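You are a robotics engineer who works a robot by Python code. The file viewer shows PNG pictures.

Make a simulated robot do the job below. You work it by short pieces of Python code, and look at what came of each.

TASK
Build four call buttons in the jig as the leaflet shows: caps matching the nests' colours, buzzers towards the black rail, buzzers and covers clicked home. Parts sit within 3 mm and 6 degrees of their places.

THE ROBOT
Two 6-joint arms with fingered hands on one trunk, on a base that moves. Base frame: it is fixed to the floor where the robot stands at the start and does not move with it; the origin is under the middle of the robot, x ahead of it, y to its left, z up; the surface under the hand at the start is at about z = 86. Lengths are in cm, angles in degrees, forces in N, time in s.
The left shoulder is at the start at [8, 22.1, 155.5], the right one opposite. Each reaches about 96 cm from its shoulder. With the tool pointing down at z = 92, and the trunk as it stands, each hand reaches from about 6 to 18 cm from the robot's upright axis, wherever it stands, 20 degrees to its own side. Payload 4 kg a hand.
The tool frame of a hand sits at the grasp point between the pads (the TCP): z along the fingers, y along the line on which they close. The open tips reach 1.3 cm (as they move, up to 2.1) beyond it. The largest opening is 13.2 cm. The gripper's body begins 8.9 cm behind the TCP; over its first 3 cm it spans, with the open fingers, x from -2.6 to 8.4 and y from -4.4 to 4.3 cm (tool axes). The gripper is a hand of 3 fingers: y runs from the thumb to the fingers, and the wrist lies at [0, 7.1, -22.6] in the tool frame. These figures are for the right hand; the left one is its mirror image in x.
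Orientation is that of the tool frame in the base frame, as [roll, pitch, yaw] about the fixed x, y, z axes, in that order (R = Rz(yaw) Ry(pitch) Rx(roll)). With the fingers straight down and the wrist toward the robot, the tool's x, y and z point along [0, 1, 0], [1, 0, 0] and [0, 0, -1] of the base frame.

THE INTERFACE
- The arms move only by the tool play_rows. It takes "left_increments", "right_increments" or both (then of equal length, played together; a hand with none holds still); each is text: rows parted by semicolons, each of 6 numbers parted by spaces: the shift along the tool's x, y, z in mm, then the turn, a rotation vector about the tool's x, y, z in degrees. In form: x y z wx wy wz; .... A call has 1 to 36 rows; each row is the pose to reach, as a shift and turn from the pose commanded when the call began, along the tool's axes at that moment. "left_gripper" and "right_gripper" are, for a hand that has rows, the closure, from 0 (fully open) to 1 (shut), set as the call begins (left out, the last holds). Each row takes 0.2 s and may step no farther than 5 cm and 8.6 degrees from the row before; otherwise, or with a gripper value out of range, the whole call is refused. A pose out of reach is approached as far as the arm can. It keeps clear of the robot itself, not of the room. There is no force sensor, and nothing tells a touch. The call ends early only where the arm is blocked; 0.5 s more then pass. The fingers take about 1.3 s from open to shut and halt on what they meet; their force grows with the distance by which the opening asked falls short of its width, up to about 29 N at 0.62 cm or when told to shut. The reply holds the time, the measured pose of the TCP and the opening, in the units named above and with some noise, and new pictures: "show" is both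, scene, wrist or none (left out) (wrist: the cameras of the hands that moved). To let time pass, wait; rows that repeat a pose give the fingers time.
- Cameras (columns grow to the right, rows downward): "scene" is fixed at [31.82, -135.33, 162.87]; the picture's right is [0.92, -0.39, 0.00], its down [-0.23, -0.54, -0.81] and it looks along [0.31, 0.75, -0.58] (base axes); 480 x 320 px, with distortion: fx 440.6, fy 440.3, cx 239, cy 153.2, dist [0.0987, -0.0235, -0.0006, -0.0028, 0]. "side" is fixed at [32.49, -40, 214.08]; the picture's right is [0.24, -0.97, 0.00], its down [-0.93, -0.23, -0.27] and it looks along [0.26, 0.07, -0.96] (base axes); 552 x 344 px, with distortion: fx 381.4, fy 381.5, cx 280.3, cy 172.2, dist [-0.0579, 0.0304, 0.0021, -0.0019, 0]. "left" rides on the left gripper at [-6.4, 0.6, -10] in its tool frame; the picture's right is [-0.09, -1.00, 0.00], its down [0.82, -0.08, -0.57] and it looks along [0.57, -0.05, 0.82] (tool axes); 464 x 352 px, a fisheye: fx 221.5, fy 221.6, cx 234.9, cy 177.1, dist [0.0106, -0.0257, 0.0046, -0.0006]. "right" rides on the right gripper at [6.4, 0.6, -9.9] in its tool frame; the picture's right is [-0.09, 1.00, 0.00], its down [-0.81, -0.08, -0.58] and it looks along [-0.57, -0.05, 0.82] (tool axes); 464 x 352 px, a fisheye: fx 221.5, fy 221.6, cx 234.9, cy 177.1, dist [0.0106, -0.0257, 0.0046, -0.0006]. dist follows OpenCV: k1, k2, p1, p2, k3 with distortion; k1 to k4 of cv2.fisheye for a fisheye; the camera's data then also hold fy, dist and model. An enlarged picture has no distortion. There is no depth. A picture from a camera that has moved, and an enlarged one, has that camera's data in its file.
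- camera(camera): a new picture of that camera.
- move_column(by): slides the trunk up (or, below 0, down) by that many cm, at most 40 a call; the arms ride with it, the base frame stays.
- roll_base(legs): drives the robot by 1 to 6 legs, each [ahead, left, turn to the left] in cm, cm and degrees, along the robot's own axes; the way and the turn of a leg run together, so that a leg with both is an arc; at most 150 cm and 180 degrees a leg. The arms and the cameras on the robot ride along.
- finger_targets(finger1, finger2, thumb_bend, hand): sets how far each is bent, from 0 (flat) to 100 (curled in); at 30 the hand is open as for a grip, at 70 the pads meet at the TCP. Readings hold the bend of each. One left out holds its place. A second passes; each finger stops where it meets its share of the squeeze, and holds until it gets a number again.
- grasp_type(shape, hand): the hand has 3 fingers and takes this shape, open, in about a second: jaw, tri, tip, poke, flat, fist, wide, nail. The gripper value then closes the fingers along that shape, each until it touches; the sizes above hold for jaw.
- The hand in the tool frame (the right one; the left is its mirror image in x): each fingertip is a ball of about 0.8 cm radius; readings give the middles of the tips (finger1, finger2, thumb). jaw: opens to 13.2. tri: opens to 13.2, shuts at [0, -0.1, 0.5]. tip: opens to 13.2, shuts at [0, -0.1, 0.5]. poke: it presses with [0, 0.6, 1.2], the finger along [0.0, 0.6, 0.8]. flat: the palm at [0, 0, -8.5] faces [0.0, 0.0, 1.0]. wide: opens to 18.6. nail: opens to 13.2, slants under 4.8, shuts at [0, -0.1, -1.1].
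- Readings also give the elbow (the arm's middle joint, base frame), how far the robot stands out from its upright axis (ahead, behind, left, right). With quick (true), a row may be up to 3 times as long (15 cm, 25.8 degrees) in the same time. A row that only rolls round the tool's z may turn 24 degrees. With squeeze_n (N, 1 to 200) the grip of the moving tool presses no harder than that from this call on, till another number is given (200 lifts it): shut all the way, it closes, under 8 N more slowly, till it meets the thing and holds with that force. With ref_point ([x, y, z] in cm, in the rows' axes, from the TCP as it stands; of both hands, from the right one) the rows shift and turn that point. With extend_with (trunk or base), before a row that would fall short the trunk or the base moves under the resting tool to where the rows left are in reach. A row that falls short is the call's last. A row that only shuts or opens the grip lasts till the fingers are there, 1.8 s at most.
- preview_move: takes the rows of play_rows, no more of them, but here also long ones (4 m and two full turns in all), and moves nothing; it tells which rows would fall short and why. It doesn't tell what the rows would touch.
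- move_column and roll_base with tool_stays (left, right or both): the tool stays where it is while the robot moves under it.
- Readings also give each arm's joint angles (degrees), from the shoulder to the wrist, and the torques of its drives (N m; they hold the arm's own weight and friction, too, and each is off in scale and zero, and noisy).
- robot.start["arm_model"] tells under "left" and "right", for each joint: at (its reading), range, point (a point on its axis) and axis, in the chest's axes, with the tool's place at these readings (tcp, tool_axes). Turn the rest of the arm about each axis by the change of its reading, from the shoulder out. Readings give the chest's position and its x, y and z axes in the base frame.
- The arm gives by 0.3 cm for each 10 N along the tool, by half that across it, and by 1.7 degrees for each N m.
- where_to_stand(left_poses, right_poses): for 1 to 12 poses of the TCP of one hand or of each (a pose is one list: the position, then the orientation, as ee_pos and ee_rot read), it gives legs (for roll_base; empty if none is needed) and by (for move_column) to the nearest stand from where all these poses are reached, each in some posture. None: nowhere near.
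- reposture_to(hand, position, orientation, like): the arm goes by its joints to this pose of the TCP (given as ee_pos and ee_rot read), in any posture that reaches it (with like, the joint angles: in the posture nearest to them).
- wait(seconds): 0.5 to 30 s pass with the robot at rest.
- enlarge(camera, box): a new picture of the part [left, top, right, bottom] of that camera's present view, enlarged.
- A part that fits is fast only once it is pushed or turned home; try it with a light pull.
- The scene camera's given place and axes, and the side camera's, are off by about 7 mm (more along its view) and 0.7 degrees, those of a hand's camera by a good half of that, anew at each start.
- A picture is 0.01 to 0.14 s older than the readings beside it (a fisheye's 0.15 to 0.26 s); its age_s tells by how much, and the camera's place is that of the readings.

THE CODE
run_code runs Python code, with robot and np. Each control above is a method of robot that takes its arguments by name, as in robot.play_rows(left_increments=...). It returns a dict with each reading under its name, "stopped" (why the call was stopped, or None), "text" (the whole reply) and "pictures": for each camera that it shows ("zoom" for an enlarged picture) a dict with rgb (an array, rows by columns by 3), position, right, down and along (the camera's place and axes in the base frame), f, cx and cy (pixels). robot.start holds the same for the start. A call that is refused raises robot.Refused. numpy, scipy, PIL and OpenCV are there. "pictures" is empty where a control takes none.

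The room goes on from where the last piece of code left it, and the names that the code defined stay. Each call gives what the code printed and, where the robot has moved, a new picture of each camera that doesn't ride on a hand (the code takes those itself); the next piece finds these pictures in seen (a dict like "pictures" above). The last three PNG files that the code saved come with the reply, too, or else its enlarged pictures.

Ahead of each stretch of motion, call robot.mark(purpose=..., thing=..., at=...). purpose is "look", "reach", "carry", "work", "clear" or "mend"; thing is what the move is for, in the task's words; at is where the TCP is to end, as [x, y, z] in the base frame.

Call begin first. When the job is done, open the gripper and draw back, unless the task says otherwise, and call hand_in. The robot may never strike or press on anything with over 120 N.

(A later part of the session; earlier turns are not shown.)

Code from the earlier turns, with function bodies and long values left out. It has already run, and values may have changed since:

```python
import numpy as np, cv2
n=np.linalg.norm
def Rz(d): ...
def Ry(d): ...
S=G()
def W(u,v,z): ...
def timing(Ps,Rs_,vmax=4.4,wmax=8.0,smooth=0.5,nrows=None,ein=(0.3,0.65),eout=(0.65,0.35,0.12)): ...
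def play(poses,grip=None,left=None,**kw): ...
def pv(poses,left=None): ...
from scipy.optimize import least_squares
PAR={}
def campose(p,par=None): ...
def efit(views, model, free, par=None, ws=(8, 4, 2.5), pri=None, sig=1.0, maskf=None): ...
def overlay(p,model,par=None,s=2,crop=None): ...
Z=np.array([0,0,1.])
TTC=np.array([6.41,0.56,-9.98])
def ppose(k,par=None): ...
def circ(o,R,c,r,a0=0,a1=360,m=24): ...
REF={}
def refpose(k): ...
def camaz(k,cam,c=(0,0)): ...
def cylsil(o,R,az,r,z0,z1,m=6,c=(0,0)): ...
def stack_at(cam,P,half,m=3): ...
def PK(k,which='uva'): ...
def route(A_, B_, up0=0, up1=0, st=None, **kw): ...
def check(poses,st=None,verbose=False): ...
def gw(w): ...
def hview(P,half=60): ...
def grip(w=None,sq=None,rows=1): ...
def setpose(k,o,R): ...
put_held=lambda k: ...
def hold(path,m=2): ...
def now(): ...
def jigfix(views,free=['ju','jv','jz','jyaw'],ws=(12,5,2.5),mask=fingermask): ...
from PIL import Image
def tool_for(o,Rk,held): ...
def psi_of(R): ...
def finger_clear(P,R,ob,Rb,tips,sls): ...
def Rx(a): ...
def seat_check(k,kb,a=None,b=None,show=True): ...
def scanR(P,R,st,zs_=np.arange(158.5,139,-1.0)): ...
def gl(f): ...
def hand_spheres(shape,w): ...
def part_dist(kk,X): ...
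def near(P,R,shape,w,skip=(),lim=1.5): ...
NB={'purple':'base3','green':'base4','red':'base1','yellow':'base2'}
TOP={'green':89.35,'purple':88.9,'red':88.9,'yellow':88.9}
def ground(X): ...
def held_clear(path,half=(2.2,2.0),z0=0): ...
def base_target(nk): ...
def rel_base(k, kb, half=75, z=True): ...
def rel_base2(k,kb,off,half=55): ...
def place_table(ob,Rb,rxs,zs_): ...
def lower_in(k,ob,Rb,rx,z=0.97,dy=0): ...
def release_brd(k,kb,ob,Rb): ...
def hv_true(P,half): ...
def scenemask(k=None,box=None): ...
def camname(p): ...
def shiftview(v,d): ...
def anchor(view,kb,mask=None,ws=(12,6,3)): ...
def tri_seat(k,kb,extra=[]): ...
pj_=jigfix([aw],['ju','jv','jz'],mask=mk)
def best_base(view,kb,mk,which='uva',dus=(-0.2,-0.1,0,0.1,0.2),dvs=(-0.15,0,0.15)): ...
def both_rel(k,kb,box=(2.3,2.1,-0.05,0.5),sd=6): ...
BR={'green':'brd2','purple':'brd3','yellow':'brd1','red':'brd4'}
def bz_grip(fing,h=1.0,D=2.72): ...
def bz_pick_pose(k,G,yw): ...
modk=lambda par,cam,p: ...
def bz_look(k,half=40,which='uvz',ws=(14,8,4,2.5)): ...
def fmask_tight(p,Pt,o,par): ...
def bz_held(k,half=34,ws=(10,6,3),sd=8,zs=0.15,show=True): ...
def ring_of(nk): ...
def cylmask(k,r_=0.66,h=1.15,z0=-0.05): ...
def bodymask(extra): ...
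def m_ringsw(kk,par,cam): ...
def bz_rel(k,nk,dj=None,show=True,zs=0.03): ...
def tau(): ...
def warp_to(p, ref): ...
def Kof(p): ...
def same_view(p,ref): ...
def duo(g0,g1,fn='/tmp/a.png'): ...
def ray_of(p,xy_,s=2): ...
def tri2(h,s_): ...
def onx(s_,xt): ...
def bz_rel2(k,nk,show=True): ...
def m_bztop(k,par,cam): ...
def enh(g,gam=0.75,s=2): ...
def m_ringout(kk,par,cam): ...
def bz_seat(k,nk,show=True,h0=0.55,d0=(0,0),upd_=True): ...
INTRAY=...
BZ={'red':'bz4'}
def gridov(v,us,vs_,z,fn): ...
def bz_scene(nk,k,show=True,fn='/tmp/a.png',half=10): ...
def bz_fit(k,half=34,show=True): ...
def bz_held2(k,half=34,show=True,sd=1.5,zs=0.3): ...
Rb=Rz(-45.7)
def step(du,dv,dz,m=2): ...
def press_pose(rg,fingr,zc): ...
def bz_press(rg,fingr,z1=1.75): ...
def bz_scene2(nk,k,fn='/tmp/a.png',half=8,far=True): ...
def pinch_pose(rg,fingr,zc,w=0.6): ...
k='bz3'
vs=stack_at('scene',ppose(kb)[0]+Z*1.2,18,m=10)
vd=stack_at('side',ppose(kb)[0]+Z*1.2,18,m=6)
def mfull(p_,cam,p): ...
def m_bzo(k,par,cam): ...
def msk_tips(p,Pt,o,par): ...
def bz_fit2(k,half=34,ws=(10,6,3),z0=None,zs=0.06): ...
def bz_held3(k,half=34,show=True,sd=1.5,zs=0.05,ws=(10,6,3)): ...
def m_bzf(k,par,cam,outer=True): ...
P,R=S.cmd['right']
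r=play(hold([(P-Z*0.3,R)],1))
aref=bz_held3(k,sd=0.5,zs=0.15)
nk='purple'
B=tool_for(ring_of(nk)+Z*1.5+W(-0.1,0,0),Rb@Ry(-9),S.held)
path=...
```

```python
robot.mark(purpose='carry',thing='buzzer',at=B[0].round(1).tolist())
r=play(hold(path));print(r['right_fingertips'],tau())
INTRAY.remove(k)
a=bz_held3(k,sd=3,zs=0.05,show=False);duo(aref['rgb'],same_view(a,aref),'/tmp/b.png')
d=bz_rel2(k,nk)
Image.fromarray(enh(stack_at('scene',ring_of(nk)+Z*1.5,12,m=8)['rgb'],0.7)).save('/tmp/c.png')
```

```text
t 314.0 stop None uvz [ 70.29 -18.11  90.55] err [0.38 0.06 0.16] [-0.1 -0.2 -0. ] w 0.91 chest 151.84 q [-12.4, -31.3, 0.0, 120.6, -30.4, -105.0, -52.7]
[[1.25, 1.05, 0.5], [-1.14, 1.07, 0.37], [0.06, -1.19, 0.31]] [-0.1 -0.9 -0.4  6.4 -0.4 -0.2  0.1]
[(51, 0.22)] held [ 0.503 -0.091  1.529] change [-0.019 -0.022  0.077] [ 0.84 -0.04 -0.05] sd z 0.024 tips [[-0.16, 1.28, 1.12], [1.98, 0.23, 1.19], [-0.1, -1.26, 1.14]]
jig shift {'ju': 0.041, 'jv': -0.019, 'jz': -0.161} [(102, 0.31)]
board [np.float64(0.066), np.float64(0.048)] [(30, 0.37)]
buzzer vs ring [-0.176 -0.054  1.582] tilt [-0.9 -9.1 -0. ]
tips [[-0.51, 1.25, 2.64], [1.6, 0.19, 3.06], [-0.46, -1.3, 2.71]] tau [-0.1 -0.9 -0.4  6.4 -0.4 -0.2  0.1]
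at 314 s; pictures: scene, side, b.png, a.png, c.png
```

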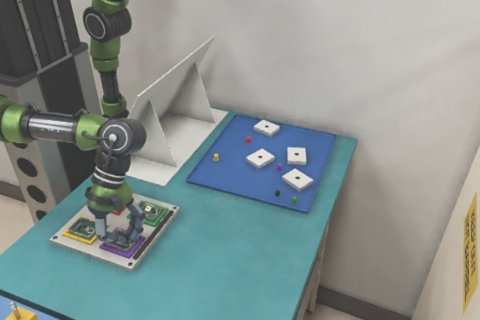

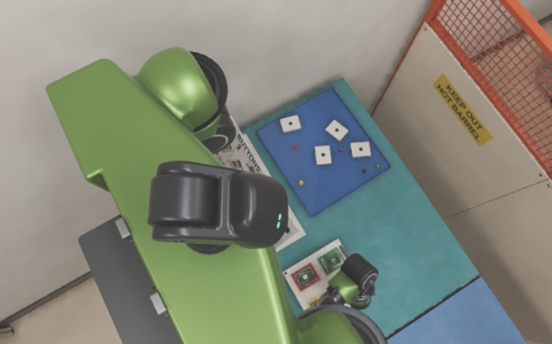

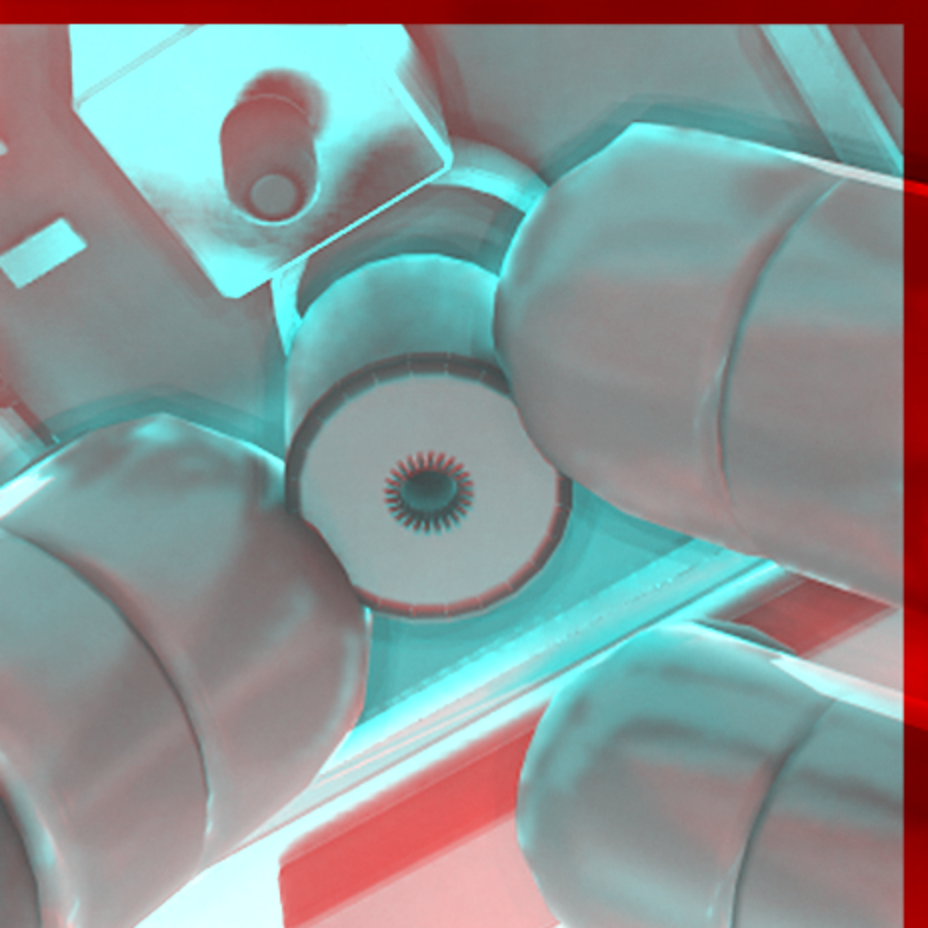

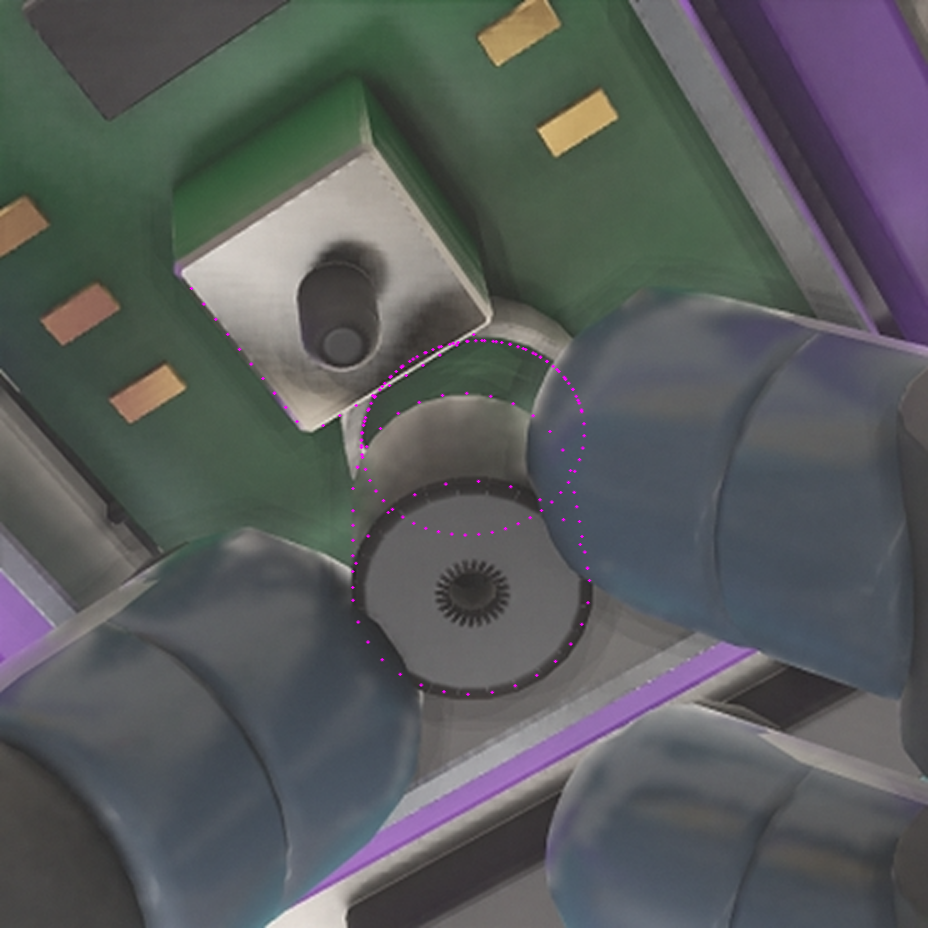

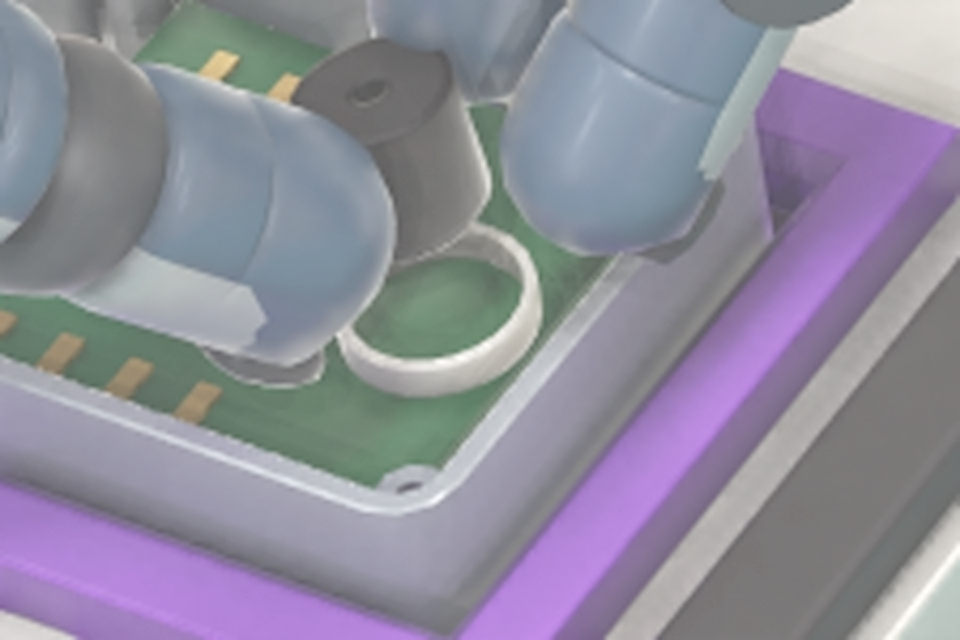

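```python
def bz_tri(k,nk,d,show=True):
    kr=BR[nk];vs=stack_at('scene',ring_of(nk)+Z*1.5,10,m=10);P0_=dict(PAR);P0_[kr+'_z']=87.75
    def mring(par,cam,p):
        o,R=ppose(kr,par);o0,R0_=refpose(kr);e=R0_.T@(cam-o0);azr=np.degrees(np.arctan2(e[1],e[0]))
        P,T=circ(o,R,(par['rx'],0,par['pt']),par['ro'],azr-50,azr+40,24);E=[(P,T,'grey',5,-np.cross(T,Z))]
        P,T=circ(o,R,(par['rx'],0,par['rh']),par['ri'],azr-60,azr+100,30);E.append((P,T,'grey',8,np.cross(T,Z)));return E
    REF[kr]=ppose(kr,P0_);pb,_=efit([vs],mring,PK(kr,'uv'),par=P0_,ws=(18,10,5));print('scene ring',[round(pb[kr+'_'+x]-P0_[kr+'_'+x],3) for x in 'uv'],efit.info)
    obr,Rbr=ppose(kr,pb);rg=obr+Rbr@np.array([1.46,0,-0.36])
    put_held(k);o,Rk=ppose(k);c=now()[0]+now()[1]@TTC;ray=(o-c)/n(o-c);o0=rg+Rb@d;pb['dep']=0.
    def mb(par,cam,p):
        oo=o0+ray*par['dep'];e=Rk.T@(cam-o0);az=np.degrees(np.arctan2(e[1],e[0]))
        return [circ(oo,Rk,(0,0,0.03),0.6,az+15,az+80,16),circ(oo,Rk,(0,0,1.15),0.6,az+150,az+255,16)]+cylsil(oo,Rk,az,0.6,0.1,0.7)
    p2,_=efit([vs],mb,['dep'],par=pb,ws=(10,6,4));d2=d+Rb.T@ray*p2['dep'];print('depth',round(p2['dep'],3),efit.info,'offset',d2.round(3))
    if show: Image.fromarray(overlay(dict(vs,rgb=enh(vs['rgb'],0.7,1)),lambda p_,cam,p:mring(p_,cam,p)+mb(p_,cam,p),p2,2)).save('/tmp/b.png')
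    REF.pop(kr);return p2['dep'],now()[1].T@ray
dep,rayt=bz_tri(k,nk,d)
```

```text
scene ring [np.float64(0.068), np.float64(0.053)] [(50, 0.19)]
depth 0.015 [(17, 0.51)] offset [-0.169 -0.057  1.57 ]
at 314 s; pictures: b.png
```

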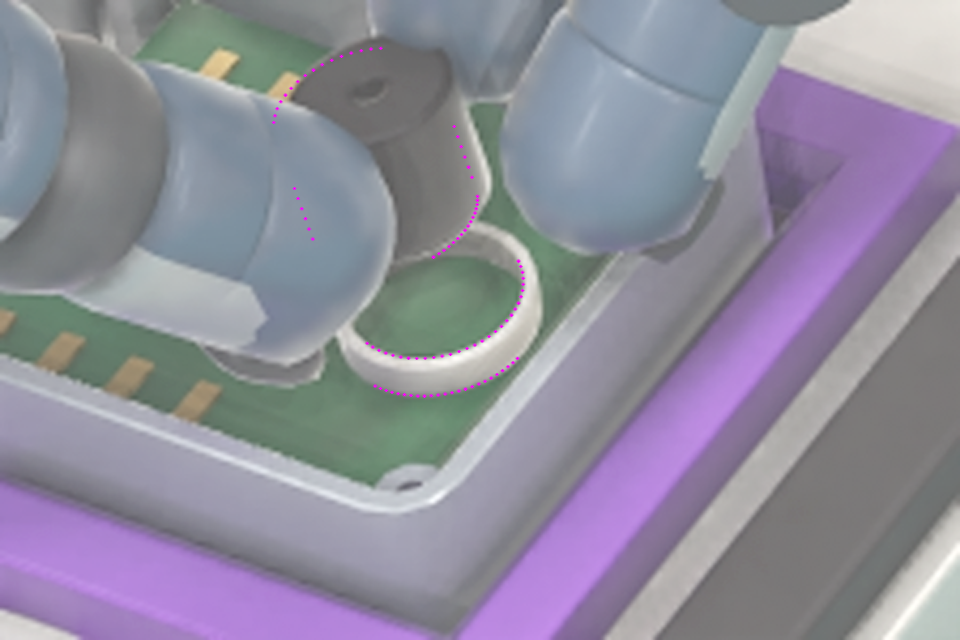

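```python
PAR['brd3_u']+=0.066;PAR['brd3_v']+=0.05
r=step(0.16,0.03,-0.2,m=3);a=bz_held3(k,sd=1,zs=0.05,show=False);d=bz_rel2(k,nk);dep,rayt=bz_tri(k,nk,d)
```

```text
t 314.8 stop None uvz [ 70.47 -18.32  90.31] err [ 0.22 -0.12  0.12] [-0.1 -0.2 -0. ] w 0.91 chest 151.84 q [-12.2, -30.9, 0.0, 119.9, -30.3, -104.7, -52.7]
[(50, 0.14)] held [ 0.496 -0.089  1.537] change [-0.006  0.002  0.008] [ 0.06  0.05 -0.06] sd z 0.023 tips [[-0.17, 1.28, 1.12], [1.98, 0.22, 1.2], [-0.11, -1.26, 1.15]]
jig shift {'ju': -0.141, 'jv': -0.055, 'jz': -0.07} [(112, 0.24)]
board [np.float64(0.003), np.float64(-0.001)] [(33, 0.47)]
buzzer vs ring [0.171 0.011 1.285] tilt [-0.8 -9.  -0.1]
tips [[-0.17, 1.31, 2.35], [1.94, 0.25, 2.77], [-0.12, -1.23, 2.42]] tau [ 0.3 -1.3 -0.6  6.6 -0.5 -0.2  0. ]
scene ring [np.float64(0.003), np.float64(0.002)] [(41, 0.26)]
depth -0.089 [(29, 0.52)] offset [0.124 0.029 1.359]
at 315 s; pictures: scene, side, a.png, b.png
```

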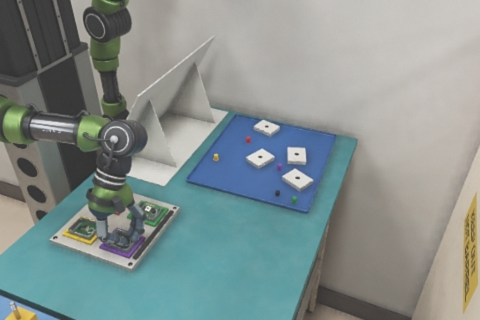

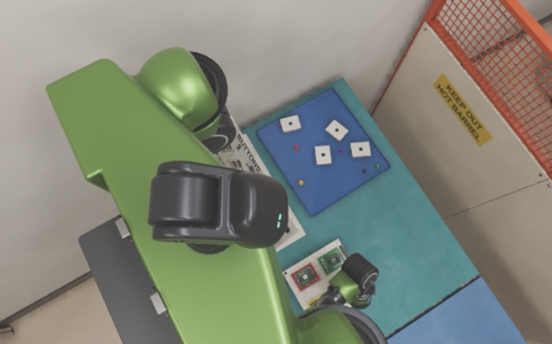

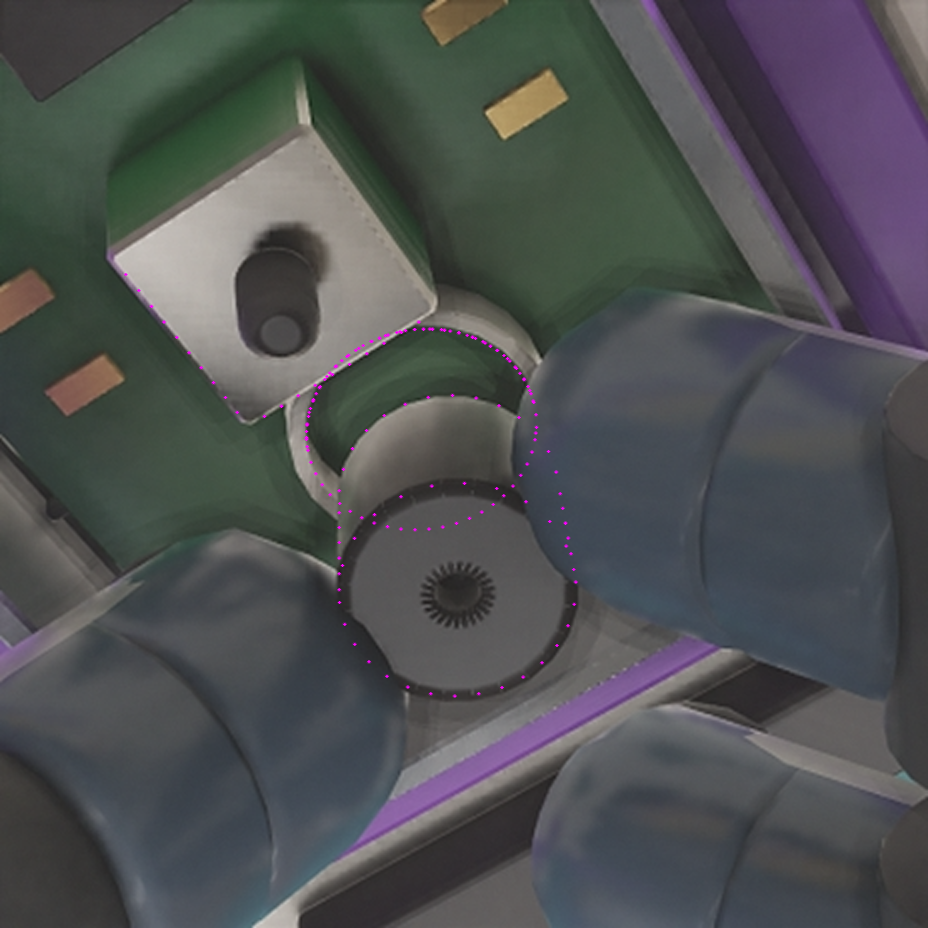

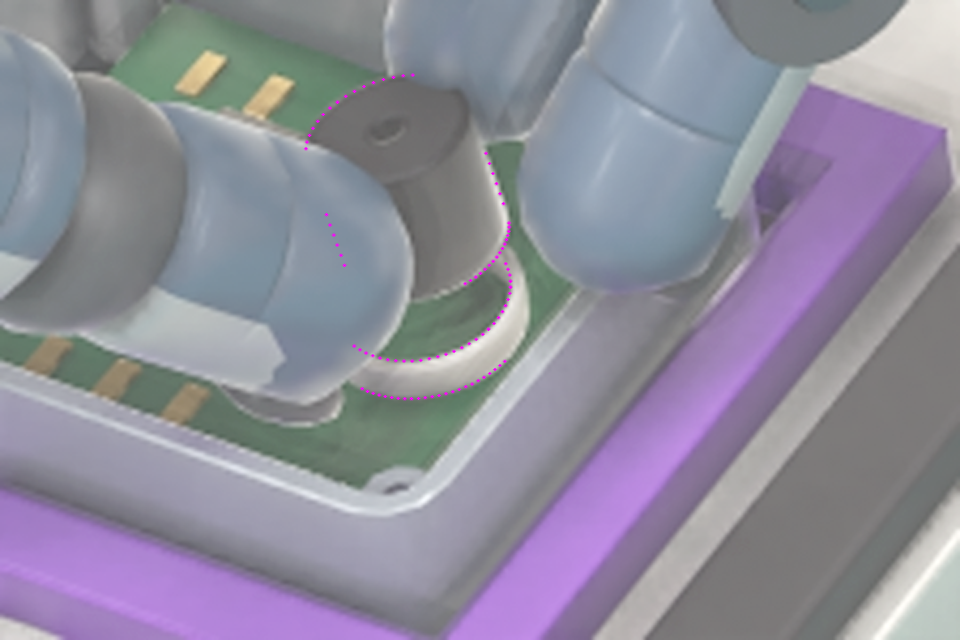

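```python
S.held=(S.held[0]+rayt*dep,S.held[1])
r=step(-0.10,-0.03,0,m=3);d=bz_rel2(k,nk);dep,rayt=bz_tri(k,nk,d)
```

```text
t 315.7 stop None uvz [ 70.39 -18.46  90.27] err [ 0.16 -0.21  0.08] [-0.1 -0.2 -0. ] w 0.91 chest 151.84 q [-12.0, -31.0, 0.0, 120.0, -30.4, -104.5, -52.8]
jig shift {'ju': -0.125, 'jv': 0.014, 'jz': -0.083} [(110, 0.25)]
board [np.float64(0.008), np.float64(-0.004)] [(35, 0.28)]
buzzer vs ring [ 0.005 -0.069  1.371] tilt [-1.  -9.1 -0.1]
tips [[-0.29, 1.22, 2.36], [1.81, 0.16, 2.79], [-0.24, -1.33, 2.43]] tau [ 0.2 -0.4 -0.5  6.5 -0.4 -0.2  0.1]
scene ring [np.float64(0.002), np.float64(0.001)] [(45, 0.21)]
depth 0.039 [(24, 0.26)] offset [ 0.025 -0.077  1.338]
at 316 s; pictures: scene, side, a.png, b.png
```

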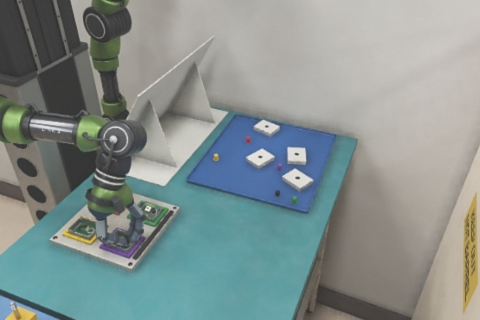

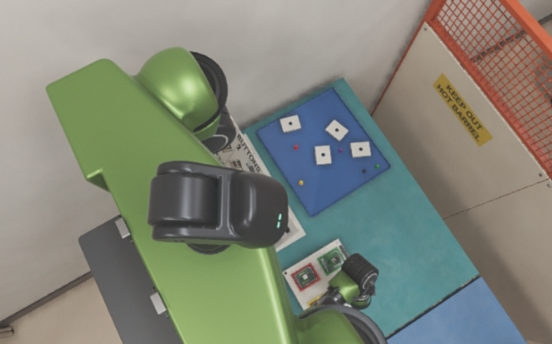

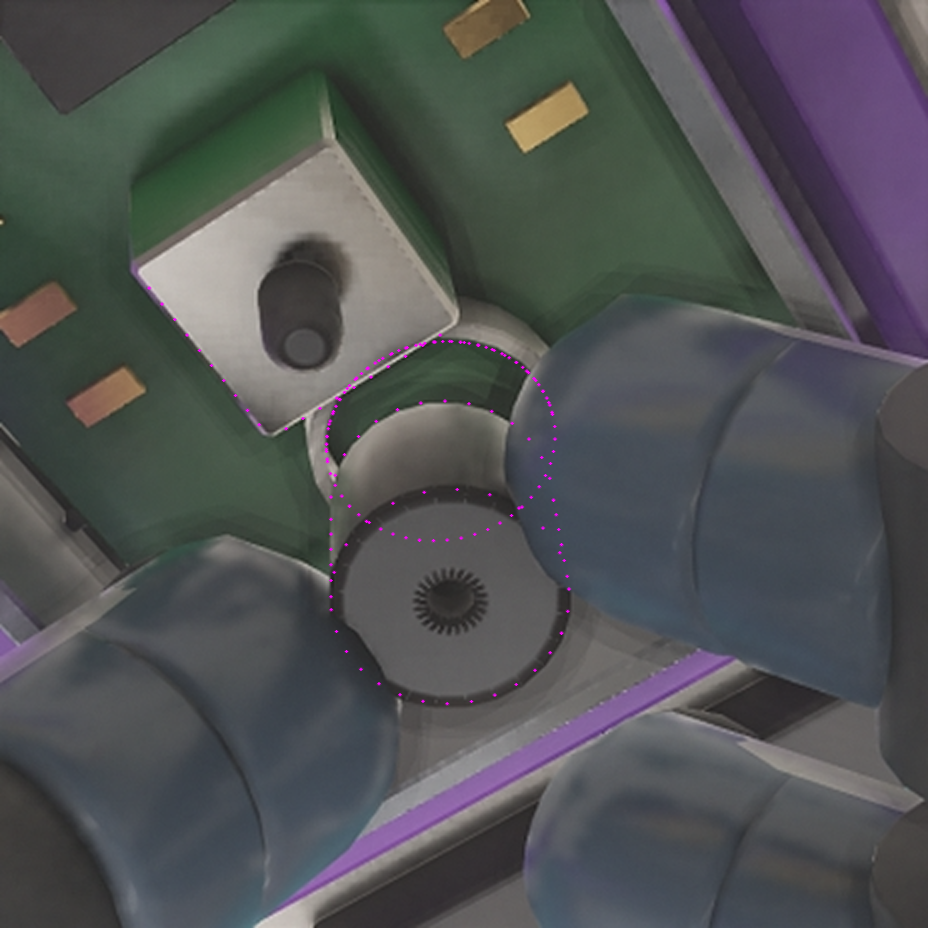

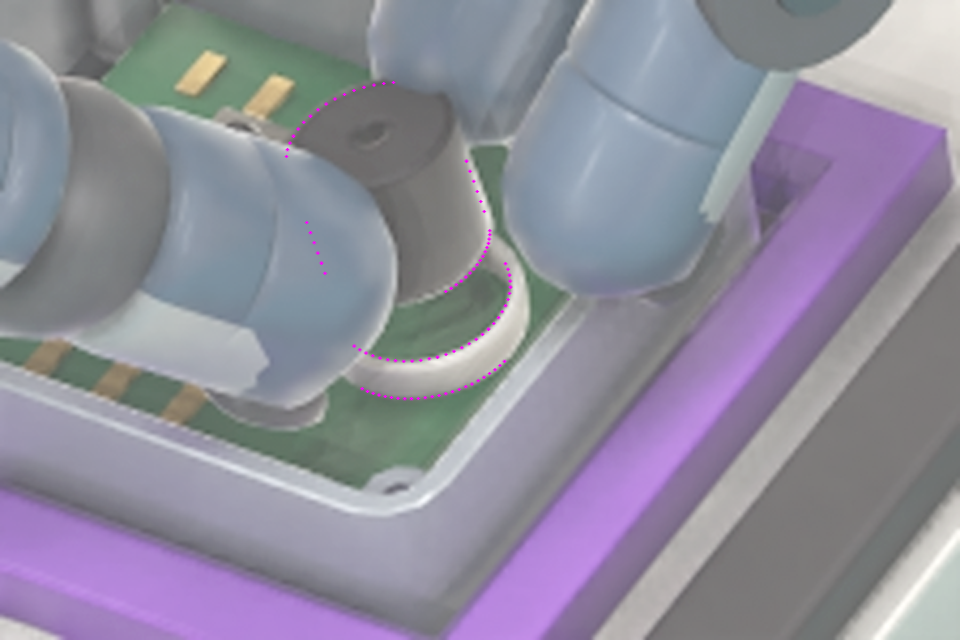

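```python
r=step(0,0.05,0,m=3);d=bz_rel2(k,nk);dep,rayt=bz_tri(k,nk,d,show=False)
```

```text
t 316.6 stop None uvz [ 70.4  -18.46  90.27] err [ 0.13 -0.25  0.08] [-0.1 -0.2 -0. ] w 0.91 chest 151.84 q [-12.0, -31.0, 0.0, 120.0, -30.4, -104.5, -52.8]
jig shift {'ju': -0.157, 'jv': 0.032, 'jz': -0.079} [(101, 0.25)]
board [np.float64(0.008), np.float64(-0.004)] [(32, 0.26)]
buzzer vs ring [ 0.037 -0.036  1.367] tilt [-1.  -9.1 -0.1]
tips [[-0.26, 1.25, 2.36], [1.85, 0.19, 2.78], [-0.21, -1.29, 2.43]] tau [ 0.2 -1.4 -0.4  6.6 -0.5 -0.2  0. ]
scene ring [np.float64(0.002), np.float64(0.002)] [(43, 0.21)]
depth 0.022 [(30, 0.54)] offset [ 0.048 -0.041  1.349]
at 317 s; pictures: scene, side, a.png
```

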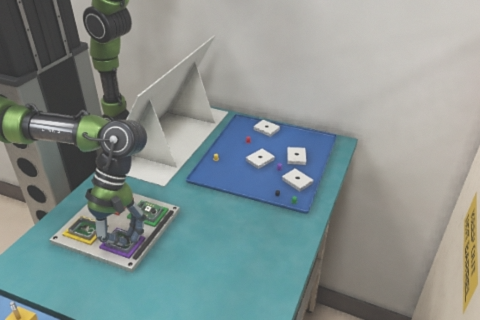

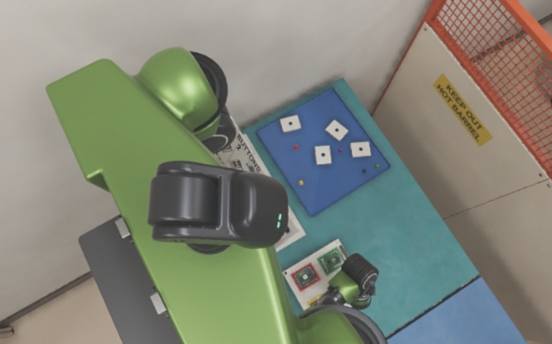

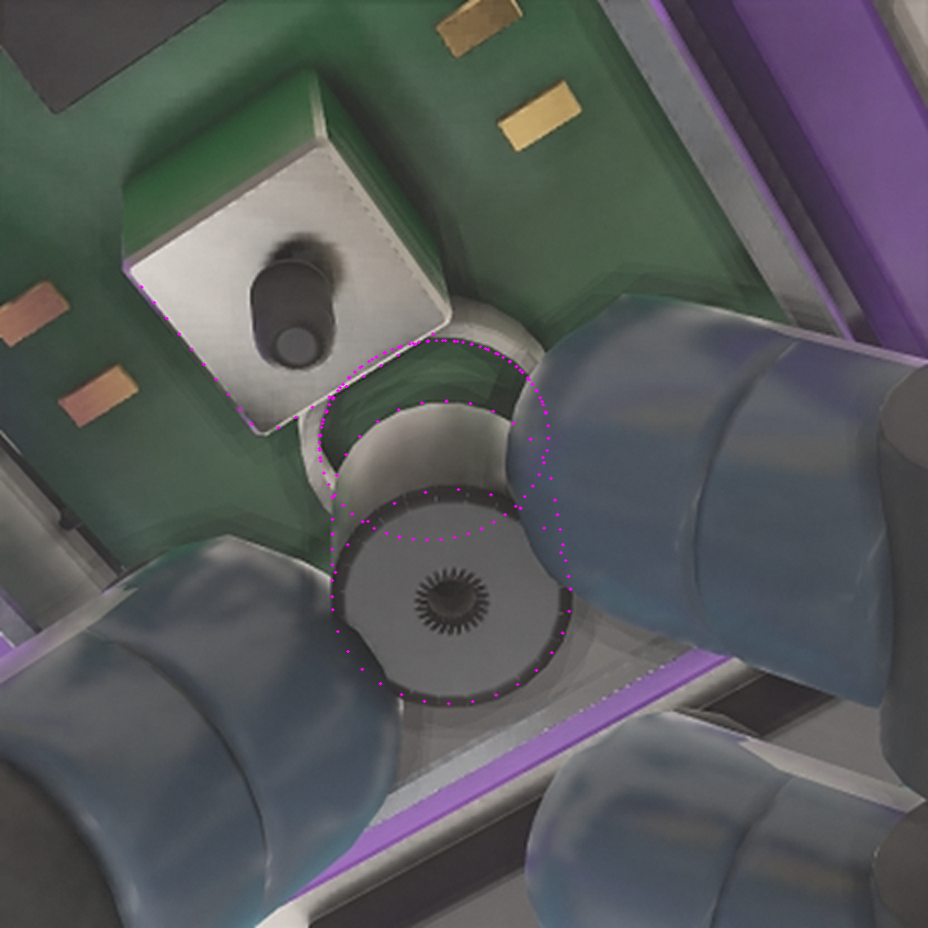

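```python
robot.mark(purpose='clear',thing='buzzer',at=S.cmd['right'][0].round(1).tolist())
r=grip(w=1.25,rows=2)
_=bz_scene2(nk,k,'/tmp/b.png')
Image.fromarray(enh(hview(ring_of(nk)+Z*1.2,34)['rgb'])).save('/tmp/a.png')
```

```text
t 317.7 stop None uvz [ 70.4  -18.45  90.27] err [ 0.13 -0.24  0.08] [-0.1 -0.2 -0. ] w 1.29 chest 151.84 q [-12.0, -31.0, 0.0, 120.0, -30.4, -104.5, -52.8]
tips [[1.25, 1.35, 0.53], [-1.15, 1.25, 0.47], [0.05, -1.38, 0.33]]
purple ring [np.float64(-0.005), np.float64(-0.007)] [(43, 0.23)]
at 318 s; pictures: scene, side, b.png, a.png
```

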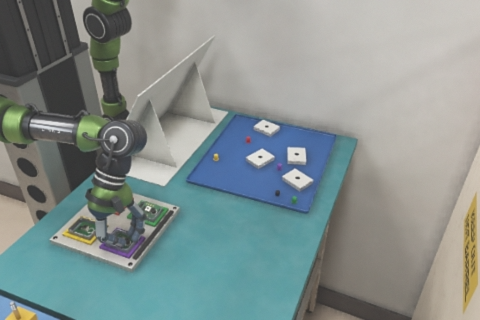

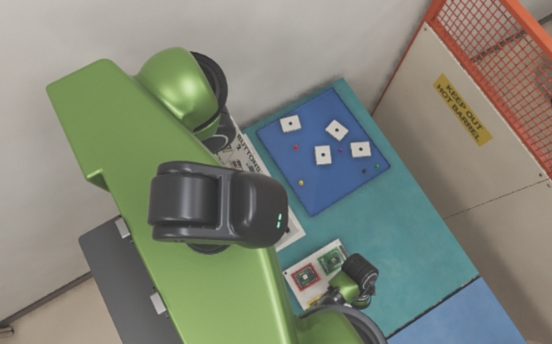

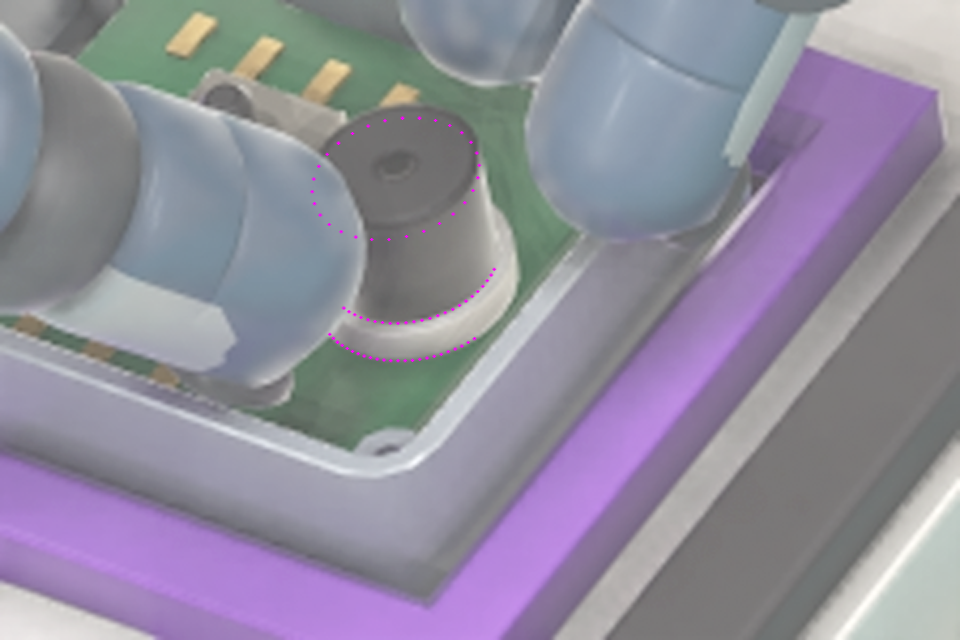

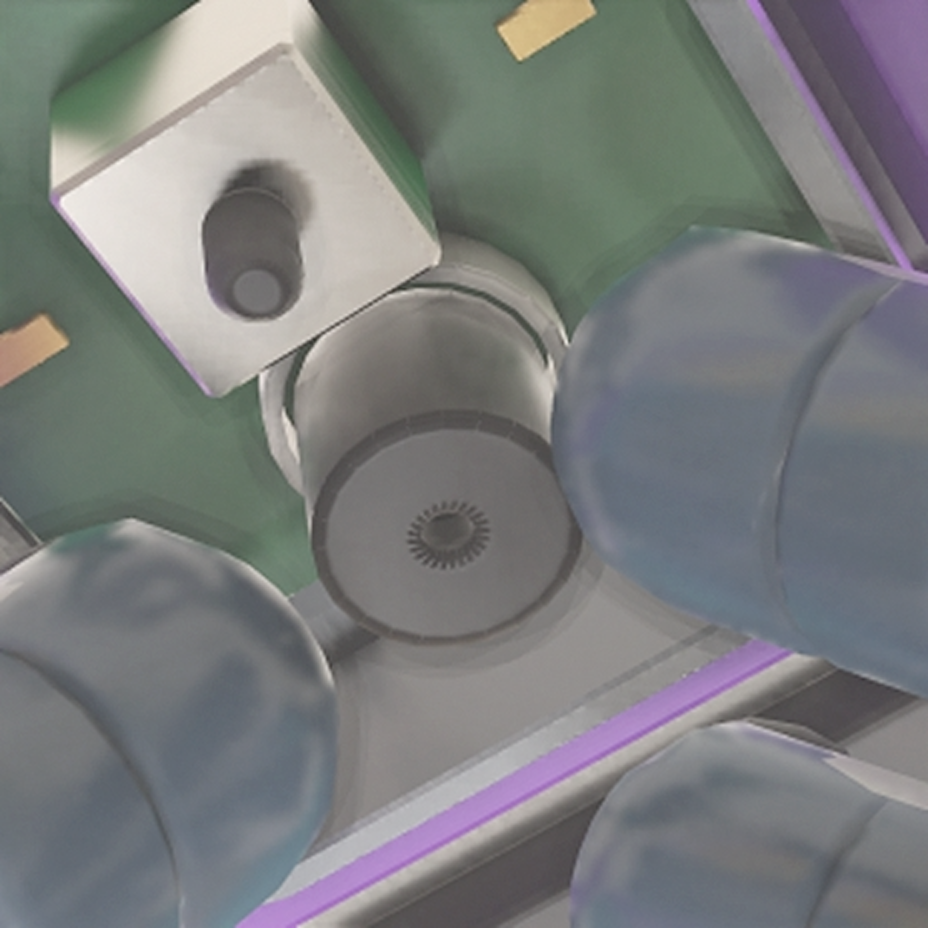

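```python
def bz_press2(du,dv,up=0.45,dn=-0.6):
    P,R=S.cmd['right'];A_=(P+W(du,dv,up),R);Bp=(P+W(du,dv,dn),R)
    robot.mark(purpose='work',thing='buzzer',at=Bp[0].round(1).tolist())
    play([(P+W(du*.4,dv*.4,up*.8),R),(P+W(du*.9,dv*.9,up+0.1),R)])
    r=play(hold([A_]+[(A_[0]+(Bp[0]-A_[0])*f,R) for f in (0.15,0.4,0.7,1.0)],1),grip=gw(0.2),squeeze_n=10);print(tau(),r['right_fingertips']);return r
r=bz_press2(0.2,0.03)
_=bz_scene2(nk,k,'/tmp/b.png')
```

```text
t 318.5 stop None uvz [ 70.49 -18.29  90.72] err [ 0.17 -0.08 -0.02] [-0.1 -0.2 -0. ] w 1.19 chest 151.84 q [-12.3, -30.9, 0.0, 120.8, -30.5, -105.5, -53.1]
t 319.9 stop None uvz [ 70.44 -18.25  90.35] err [ 0.15 -0.01  0.76] [-0.5 -0.1 -0.1] w 0.02 chest 151.89 q [-12.4, -30.7, 0.0, 119.8, -30.4, -104.9, -52.5]
[-1.  -2.8 -0.4  2.   1.7  0.3 -0.2] [[1.18, 0.72, 0.5], [-1.21, 0.31, 0.28], [-0.01, -0.61, 0.3]]
purple ring [np.float64(0.126), np.float64(0.099)] [(31, 0.24)]
at 320 s; pictures: scene, side, b.png
```

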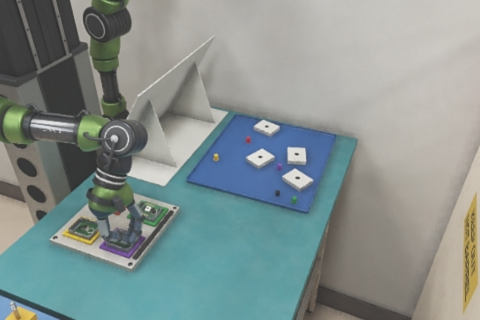

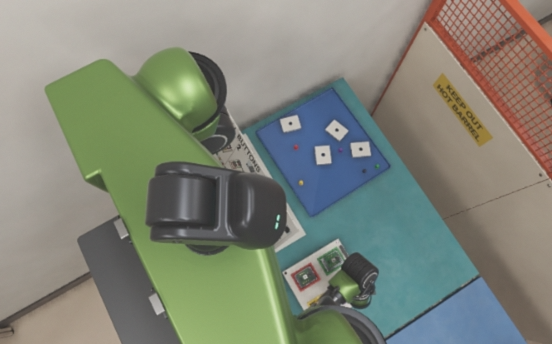

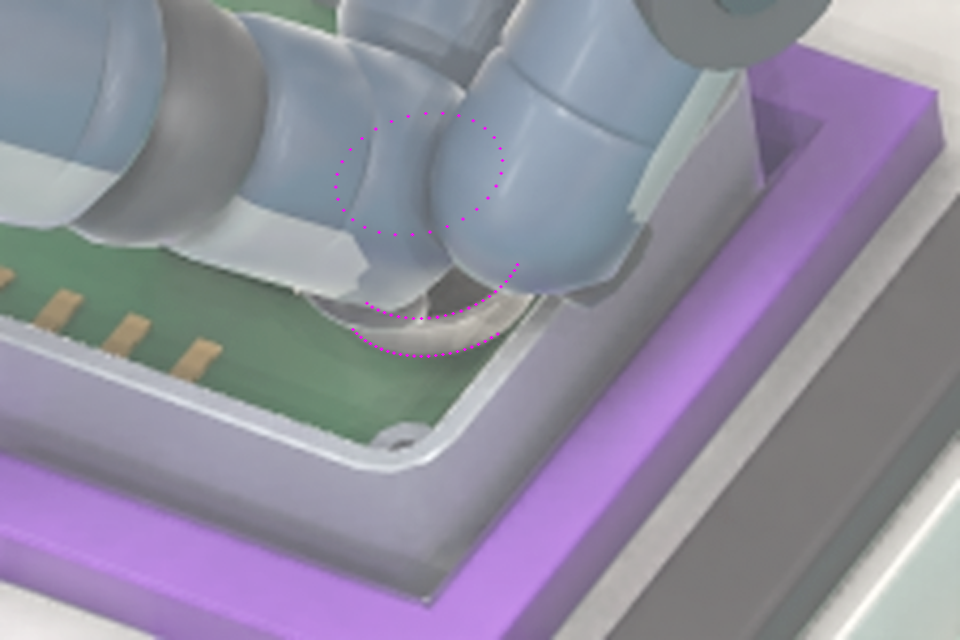

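```python
def bz_off(up=0.7,w=1.3):
    P,R=S.cmd['right'];robot.mark(purpose='clear',thing='buzzer',at=(P+Z*up).round(1).tolist())
    play([(P+Z*up*0.6,R),(P+Z*up,R)]);return grip(w=w)
r=bz_off()
PAR['brd3_u']+=0.126;PAR['brd3_v']+=0.1
_=bz_scene2(nk,k,'/tmp/b.png')
```

```text
t 320.6 stop None uvz [ 70.53 -18.26  90.52] err [ 0.2  -0.08  0.23] [-0.1 -0.1 -0. ] w 0.02 chest 151.75 q [-12.3, -30.7, 0.0, 120.1, -30.4, -105.2, -52.8]
t 321.7 stop None uvz [ 70.55 -18.2   90.24] err [ 0.26 -0.05 -0.05] [-0.2 -0.2 -0.1] w 1.36 chest 151.78 q [-12.4, -30.7, 0.0, 120.0, -30.3, -105.0, -52.6]
tips [[1.11, 1.48, 0.43], [-1.21, 1.49, 0.52], [0.0, -1.62, 0.44]]
purple ring [np.float64(-0.054), np.float64(0.004)] [(42, 0.17)]
at 322 s; pictures: scene, side, b.png
```

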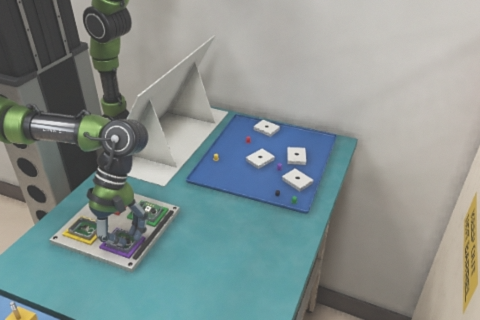

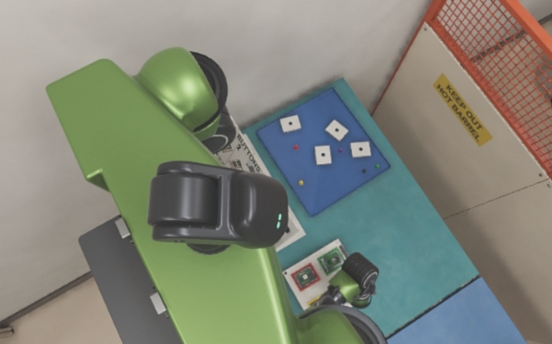

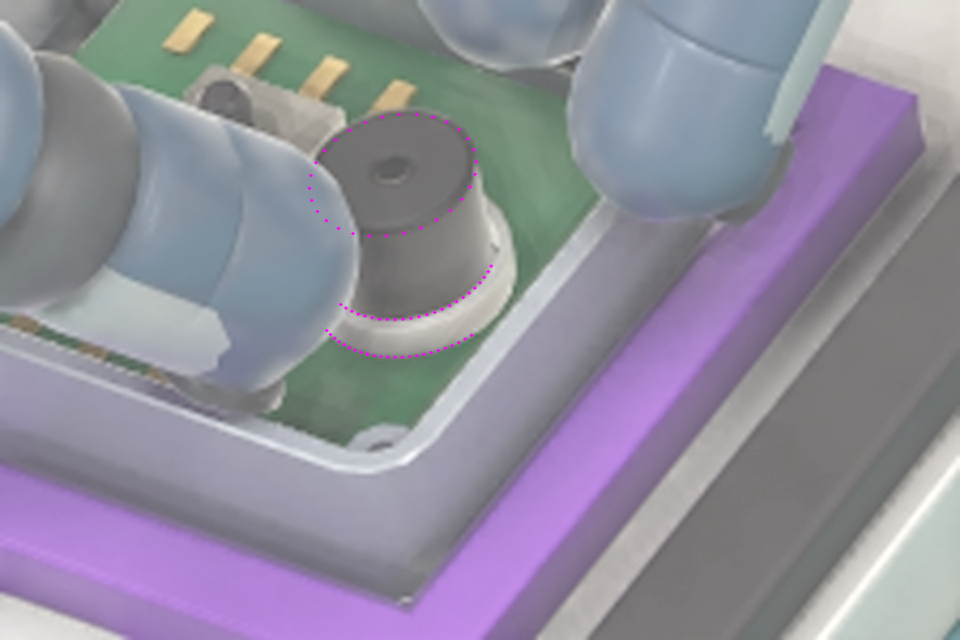

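```python
PAR['brd3_u']-=0.054;BZ['purple']='bz3';setpose('bz3',ring_of('purple')+Z*0.52,Rb)
kr='brd2';kb='base4'
def pts_fit(view,P3,px,p0,free,s=2):
    def res(x):
        par=dict(p0);par.update(zip(free,x));o,R=ppose(kr,par);o_,Rc=campose(view)
        return (((pj_(o_,Rc,view,o+np.array(P3)@R.T)+.5)*s-.5)-np.array(px)).ravel()
    r_=least_squares(res,[p0[f] for f in free]);par=dict(p0);par.update(zip(free,r_.x));print(np.round(r_.x,2),np.round(r_.fun,1));return par
pb=best_base(vs,kb,None,'uv');PB=dict(pb)
P3=[(-2.21,1.98,0.16),(2.21,1.98,0.16),(-0.57,0.57,1.05),(0.57,0.57,1.05),(0.57,-0.57,1.05),(-0.57,-0.57,1.05),(1.46,0,1.34),(0,0,1.54)]
px=[(372,1),(777,155),(417,133),(524,172),(460,279),(350,238),(563,240),(424,178)]
p0=dict(PB);p0.update(brd2_u=68.9,brd2_v=-7.7)
pf=pts_fit(vs,P3,px,p0,PK(kr,['u','v','z','a','rx','ry']))
Image.fromarray(overlay(vs,mfull,pf,2)).save('/tmp/a.png')
ob,Rb4=ppose(kb,PB);o,Rk=ppose(kr,pf)
for c in [(-2.21,-1.98,0),(2.21,-1.98,0),(2.21,1.98,0),(-2.21,1.98,0),(1.46,0,1.36)]: print(c,(Rb4.T@(o+Rk@np.array(c)-ob)).round(2))
import os,glob;print(os.getcwd(),len(glob.glob('*.png')),len(glob.glob('/tmp/*.png')))
```

```text
base scene [np.float64(0.046), np.float64(-0.103)] [(70, 0.51)]
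[69.19 -8.07 88.83 -2.15 17.99  2.03] [ 0.   0.3  0.8 -1.1 -0.1  0.8 -1.4  1.9 -2.4 -1.9  1.6 -1.6  2.3  1.3
 -0.9  0.3]
(-2.21, -1.98, 0) [-1.73 -1.9   0.9 ]
(2.21, -1.98, 0) [ 2.69 -2.05  0.75]
(2.21, 1.98, 0) [2.86 1.71 1.97]
(-2.21, 1.98, 0) [-1.56  1.86  2.13]
(1.46, 0, 1.36) [ 2.06 -0.57  2.68]
/workdir/runs/start0 9 3
at 322 s; pictures: a.png
```

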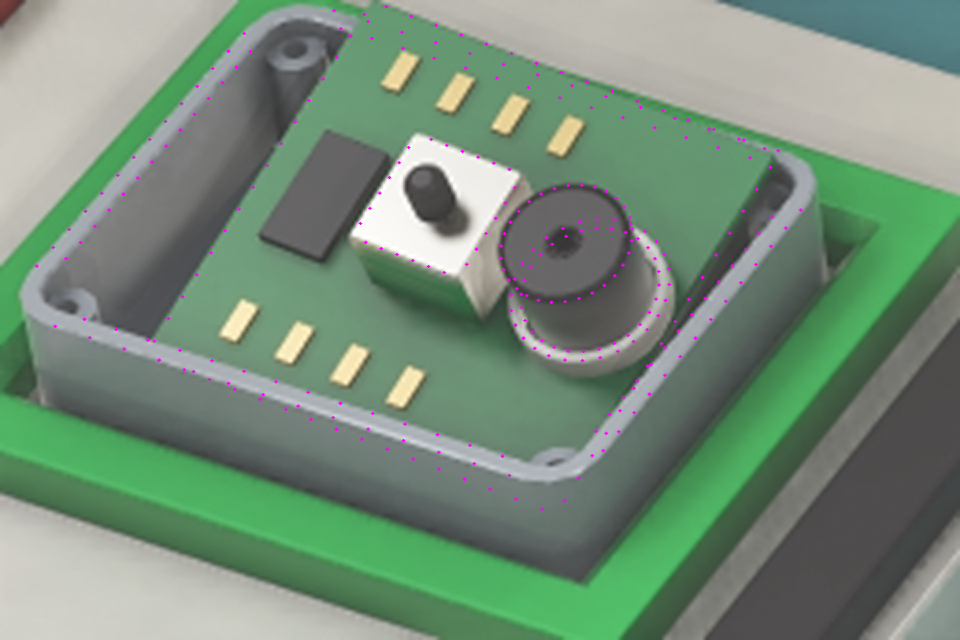

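```python
PB['base4_u']=pb['base4_u'];ob,Rb4=ppose(kb,PB)
o_,Rc=campose(vd);pp=(pj_(o_,Rc,vd,(ob+Rb4@np.array([-2.55,1.85,1.35]))[None])[0]+.5)*2-.5;off=np.array([272,360])-pp;print('side offset px',off.round(1))
def res(x):
    par=dict(pf);par.update(zip(PK(kr,['u','v','z','a','rx','ry']),x));o,R=ppose(kr,par);o1,R1=campose(vs);o2,R2=campose(vd)
    return np.r_[(((pj_(o1,R1,vs,o+np.array(P3)@R.T)+.5)*2-.5)-np.array(px)).ravel(),((pj_(o2,R2,vd,(o+R@np.array(P3[0]))[None])[0]+.5)*2-.5+off-np.array([321,292]))]
r_=least_squares(res,[pf[f] for f in PK(kr,['u','v','z','a','rx','ry'])]);print(r_.x.round(2),r_.fun.round(1));pf.update(zip(PK(kr,['u','v','z','a','rx','ry']),r_.x))
o,Rk=ppose(kr,pf)
for c in [(-2.21,-1.98,0),(2.21,-1.98,0),(2.21,1.98,0),(-2.21,1.98,0),(1.46,0,1.36),(0,0.57,1.05),(0,0,1.54)]: print(c,(Rb4.T@(o+Rk@np.array(c)-ob)).round(2))
Image.fromarray(robot.camera(camera='right')['pictures']['right']['rgb']).resize((928,704)).save('/tmp/a.png')
print(sorted(glob.glob('*.png')))
```

```text
side offset px [-8.4  3.1]
[68.91 -7.71 88.43 -2.41 18.35  2.03] [ 2.3 -0.2 -0.4 -1.2  0.8  0.8 -1.4  2.  -2.3 -2.1  2.5 -2.   1.5  1.5
 -0.6  0.5 -0.8  2.8]
(-2.21, -1.98, 0) [-2.01 -1.53  0.49]
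(2.21, -1.98, 0) [ 2.41 -1.7   0.34]
(2.21, 1.98, 0) [2.6  2.05 1.58]
(-2.21, 1.98, 0) [-1.82  2.22  1.74]
(1.46, 0, 1.36) [ 1.78 -0.22  2.28]
(0, 0.57, 1.05) [0.34 0.47 2.21]
(0, 0, 1.54) [ 0.33 -0.23  2.5 ]
['a.png', 'b.png', 'c.png', 'd.png', 'jig.png', 'leaf.png', 'leafm.png', 'leafr.png', 'mat.png']
at 322 s; pictures: a.png
```

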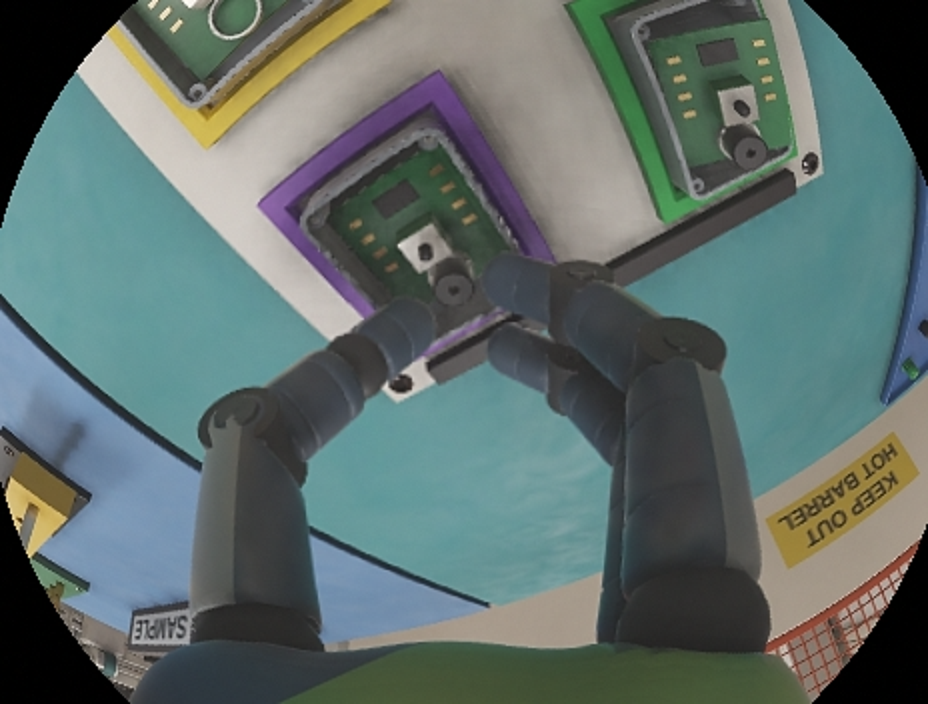

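```python
hg=hview(ob+Z*1.2,62);pj=jigfix([hview(ppose('base3')[0]+Z*1.2,115)],['ju','jv','jz'],mask=bodymask(fmask_tight))
hg=shiftview(hg,W(*[pj['j'+x]-PAR['j'+x] for x in 'uvz']))
Image.fromarray(overlay(hg,mfull,pf,2)).save('/tmp/a.png');Image.fromarray(enh(hg['rgb'],0.8)).save('/tmp/b.png')
zs_=np.arange(158.5,139,-1.5);print(' '*12,' '.join('%4.0f'%z for z in zs_))
for yw in (0,-30,-60):
    P,R=tool_for(ob+Rb4@np.array([1.75,-0.1,1.15]),Rb@Rz(yw)@Ry(-9),bz_grip(1));print('psi%4.0f     '%psi_of(R),scanR(P,R,S.st,zs_))
```

```text
jig shift {'ju': -0.157, 'jv': -0.124, 'jz': -0.069} [(108, 0.26)]
              158  157  156  154  152  151  150  148  146  145  144  142  140
psi  64       4.0  4.0    j    j    j    j    j    j    j    j    j    j    j
psi  34         j    j    j    j    j    j    j    j    j    j    j    j    j
psi   4         j    j    j    j    j    j    j    j    j    j    j    j    j
at 322 s; pictures: a.png, b.png
```

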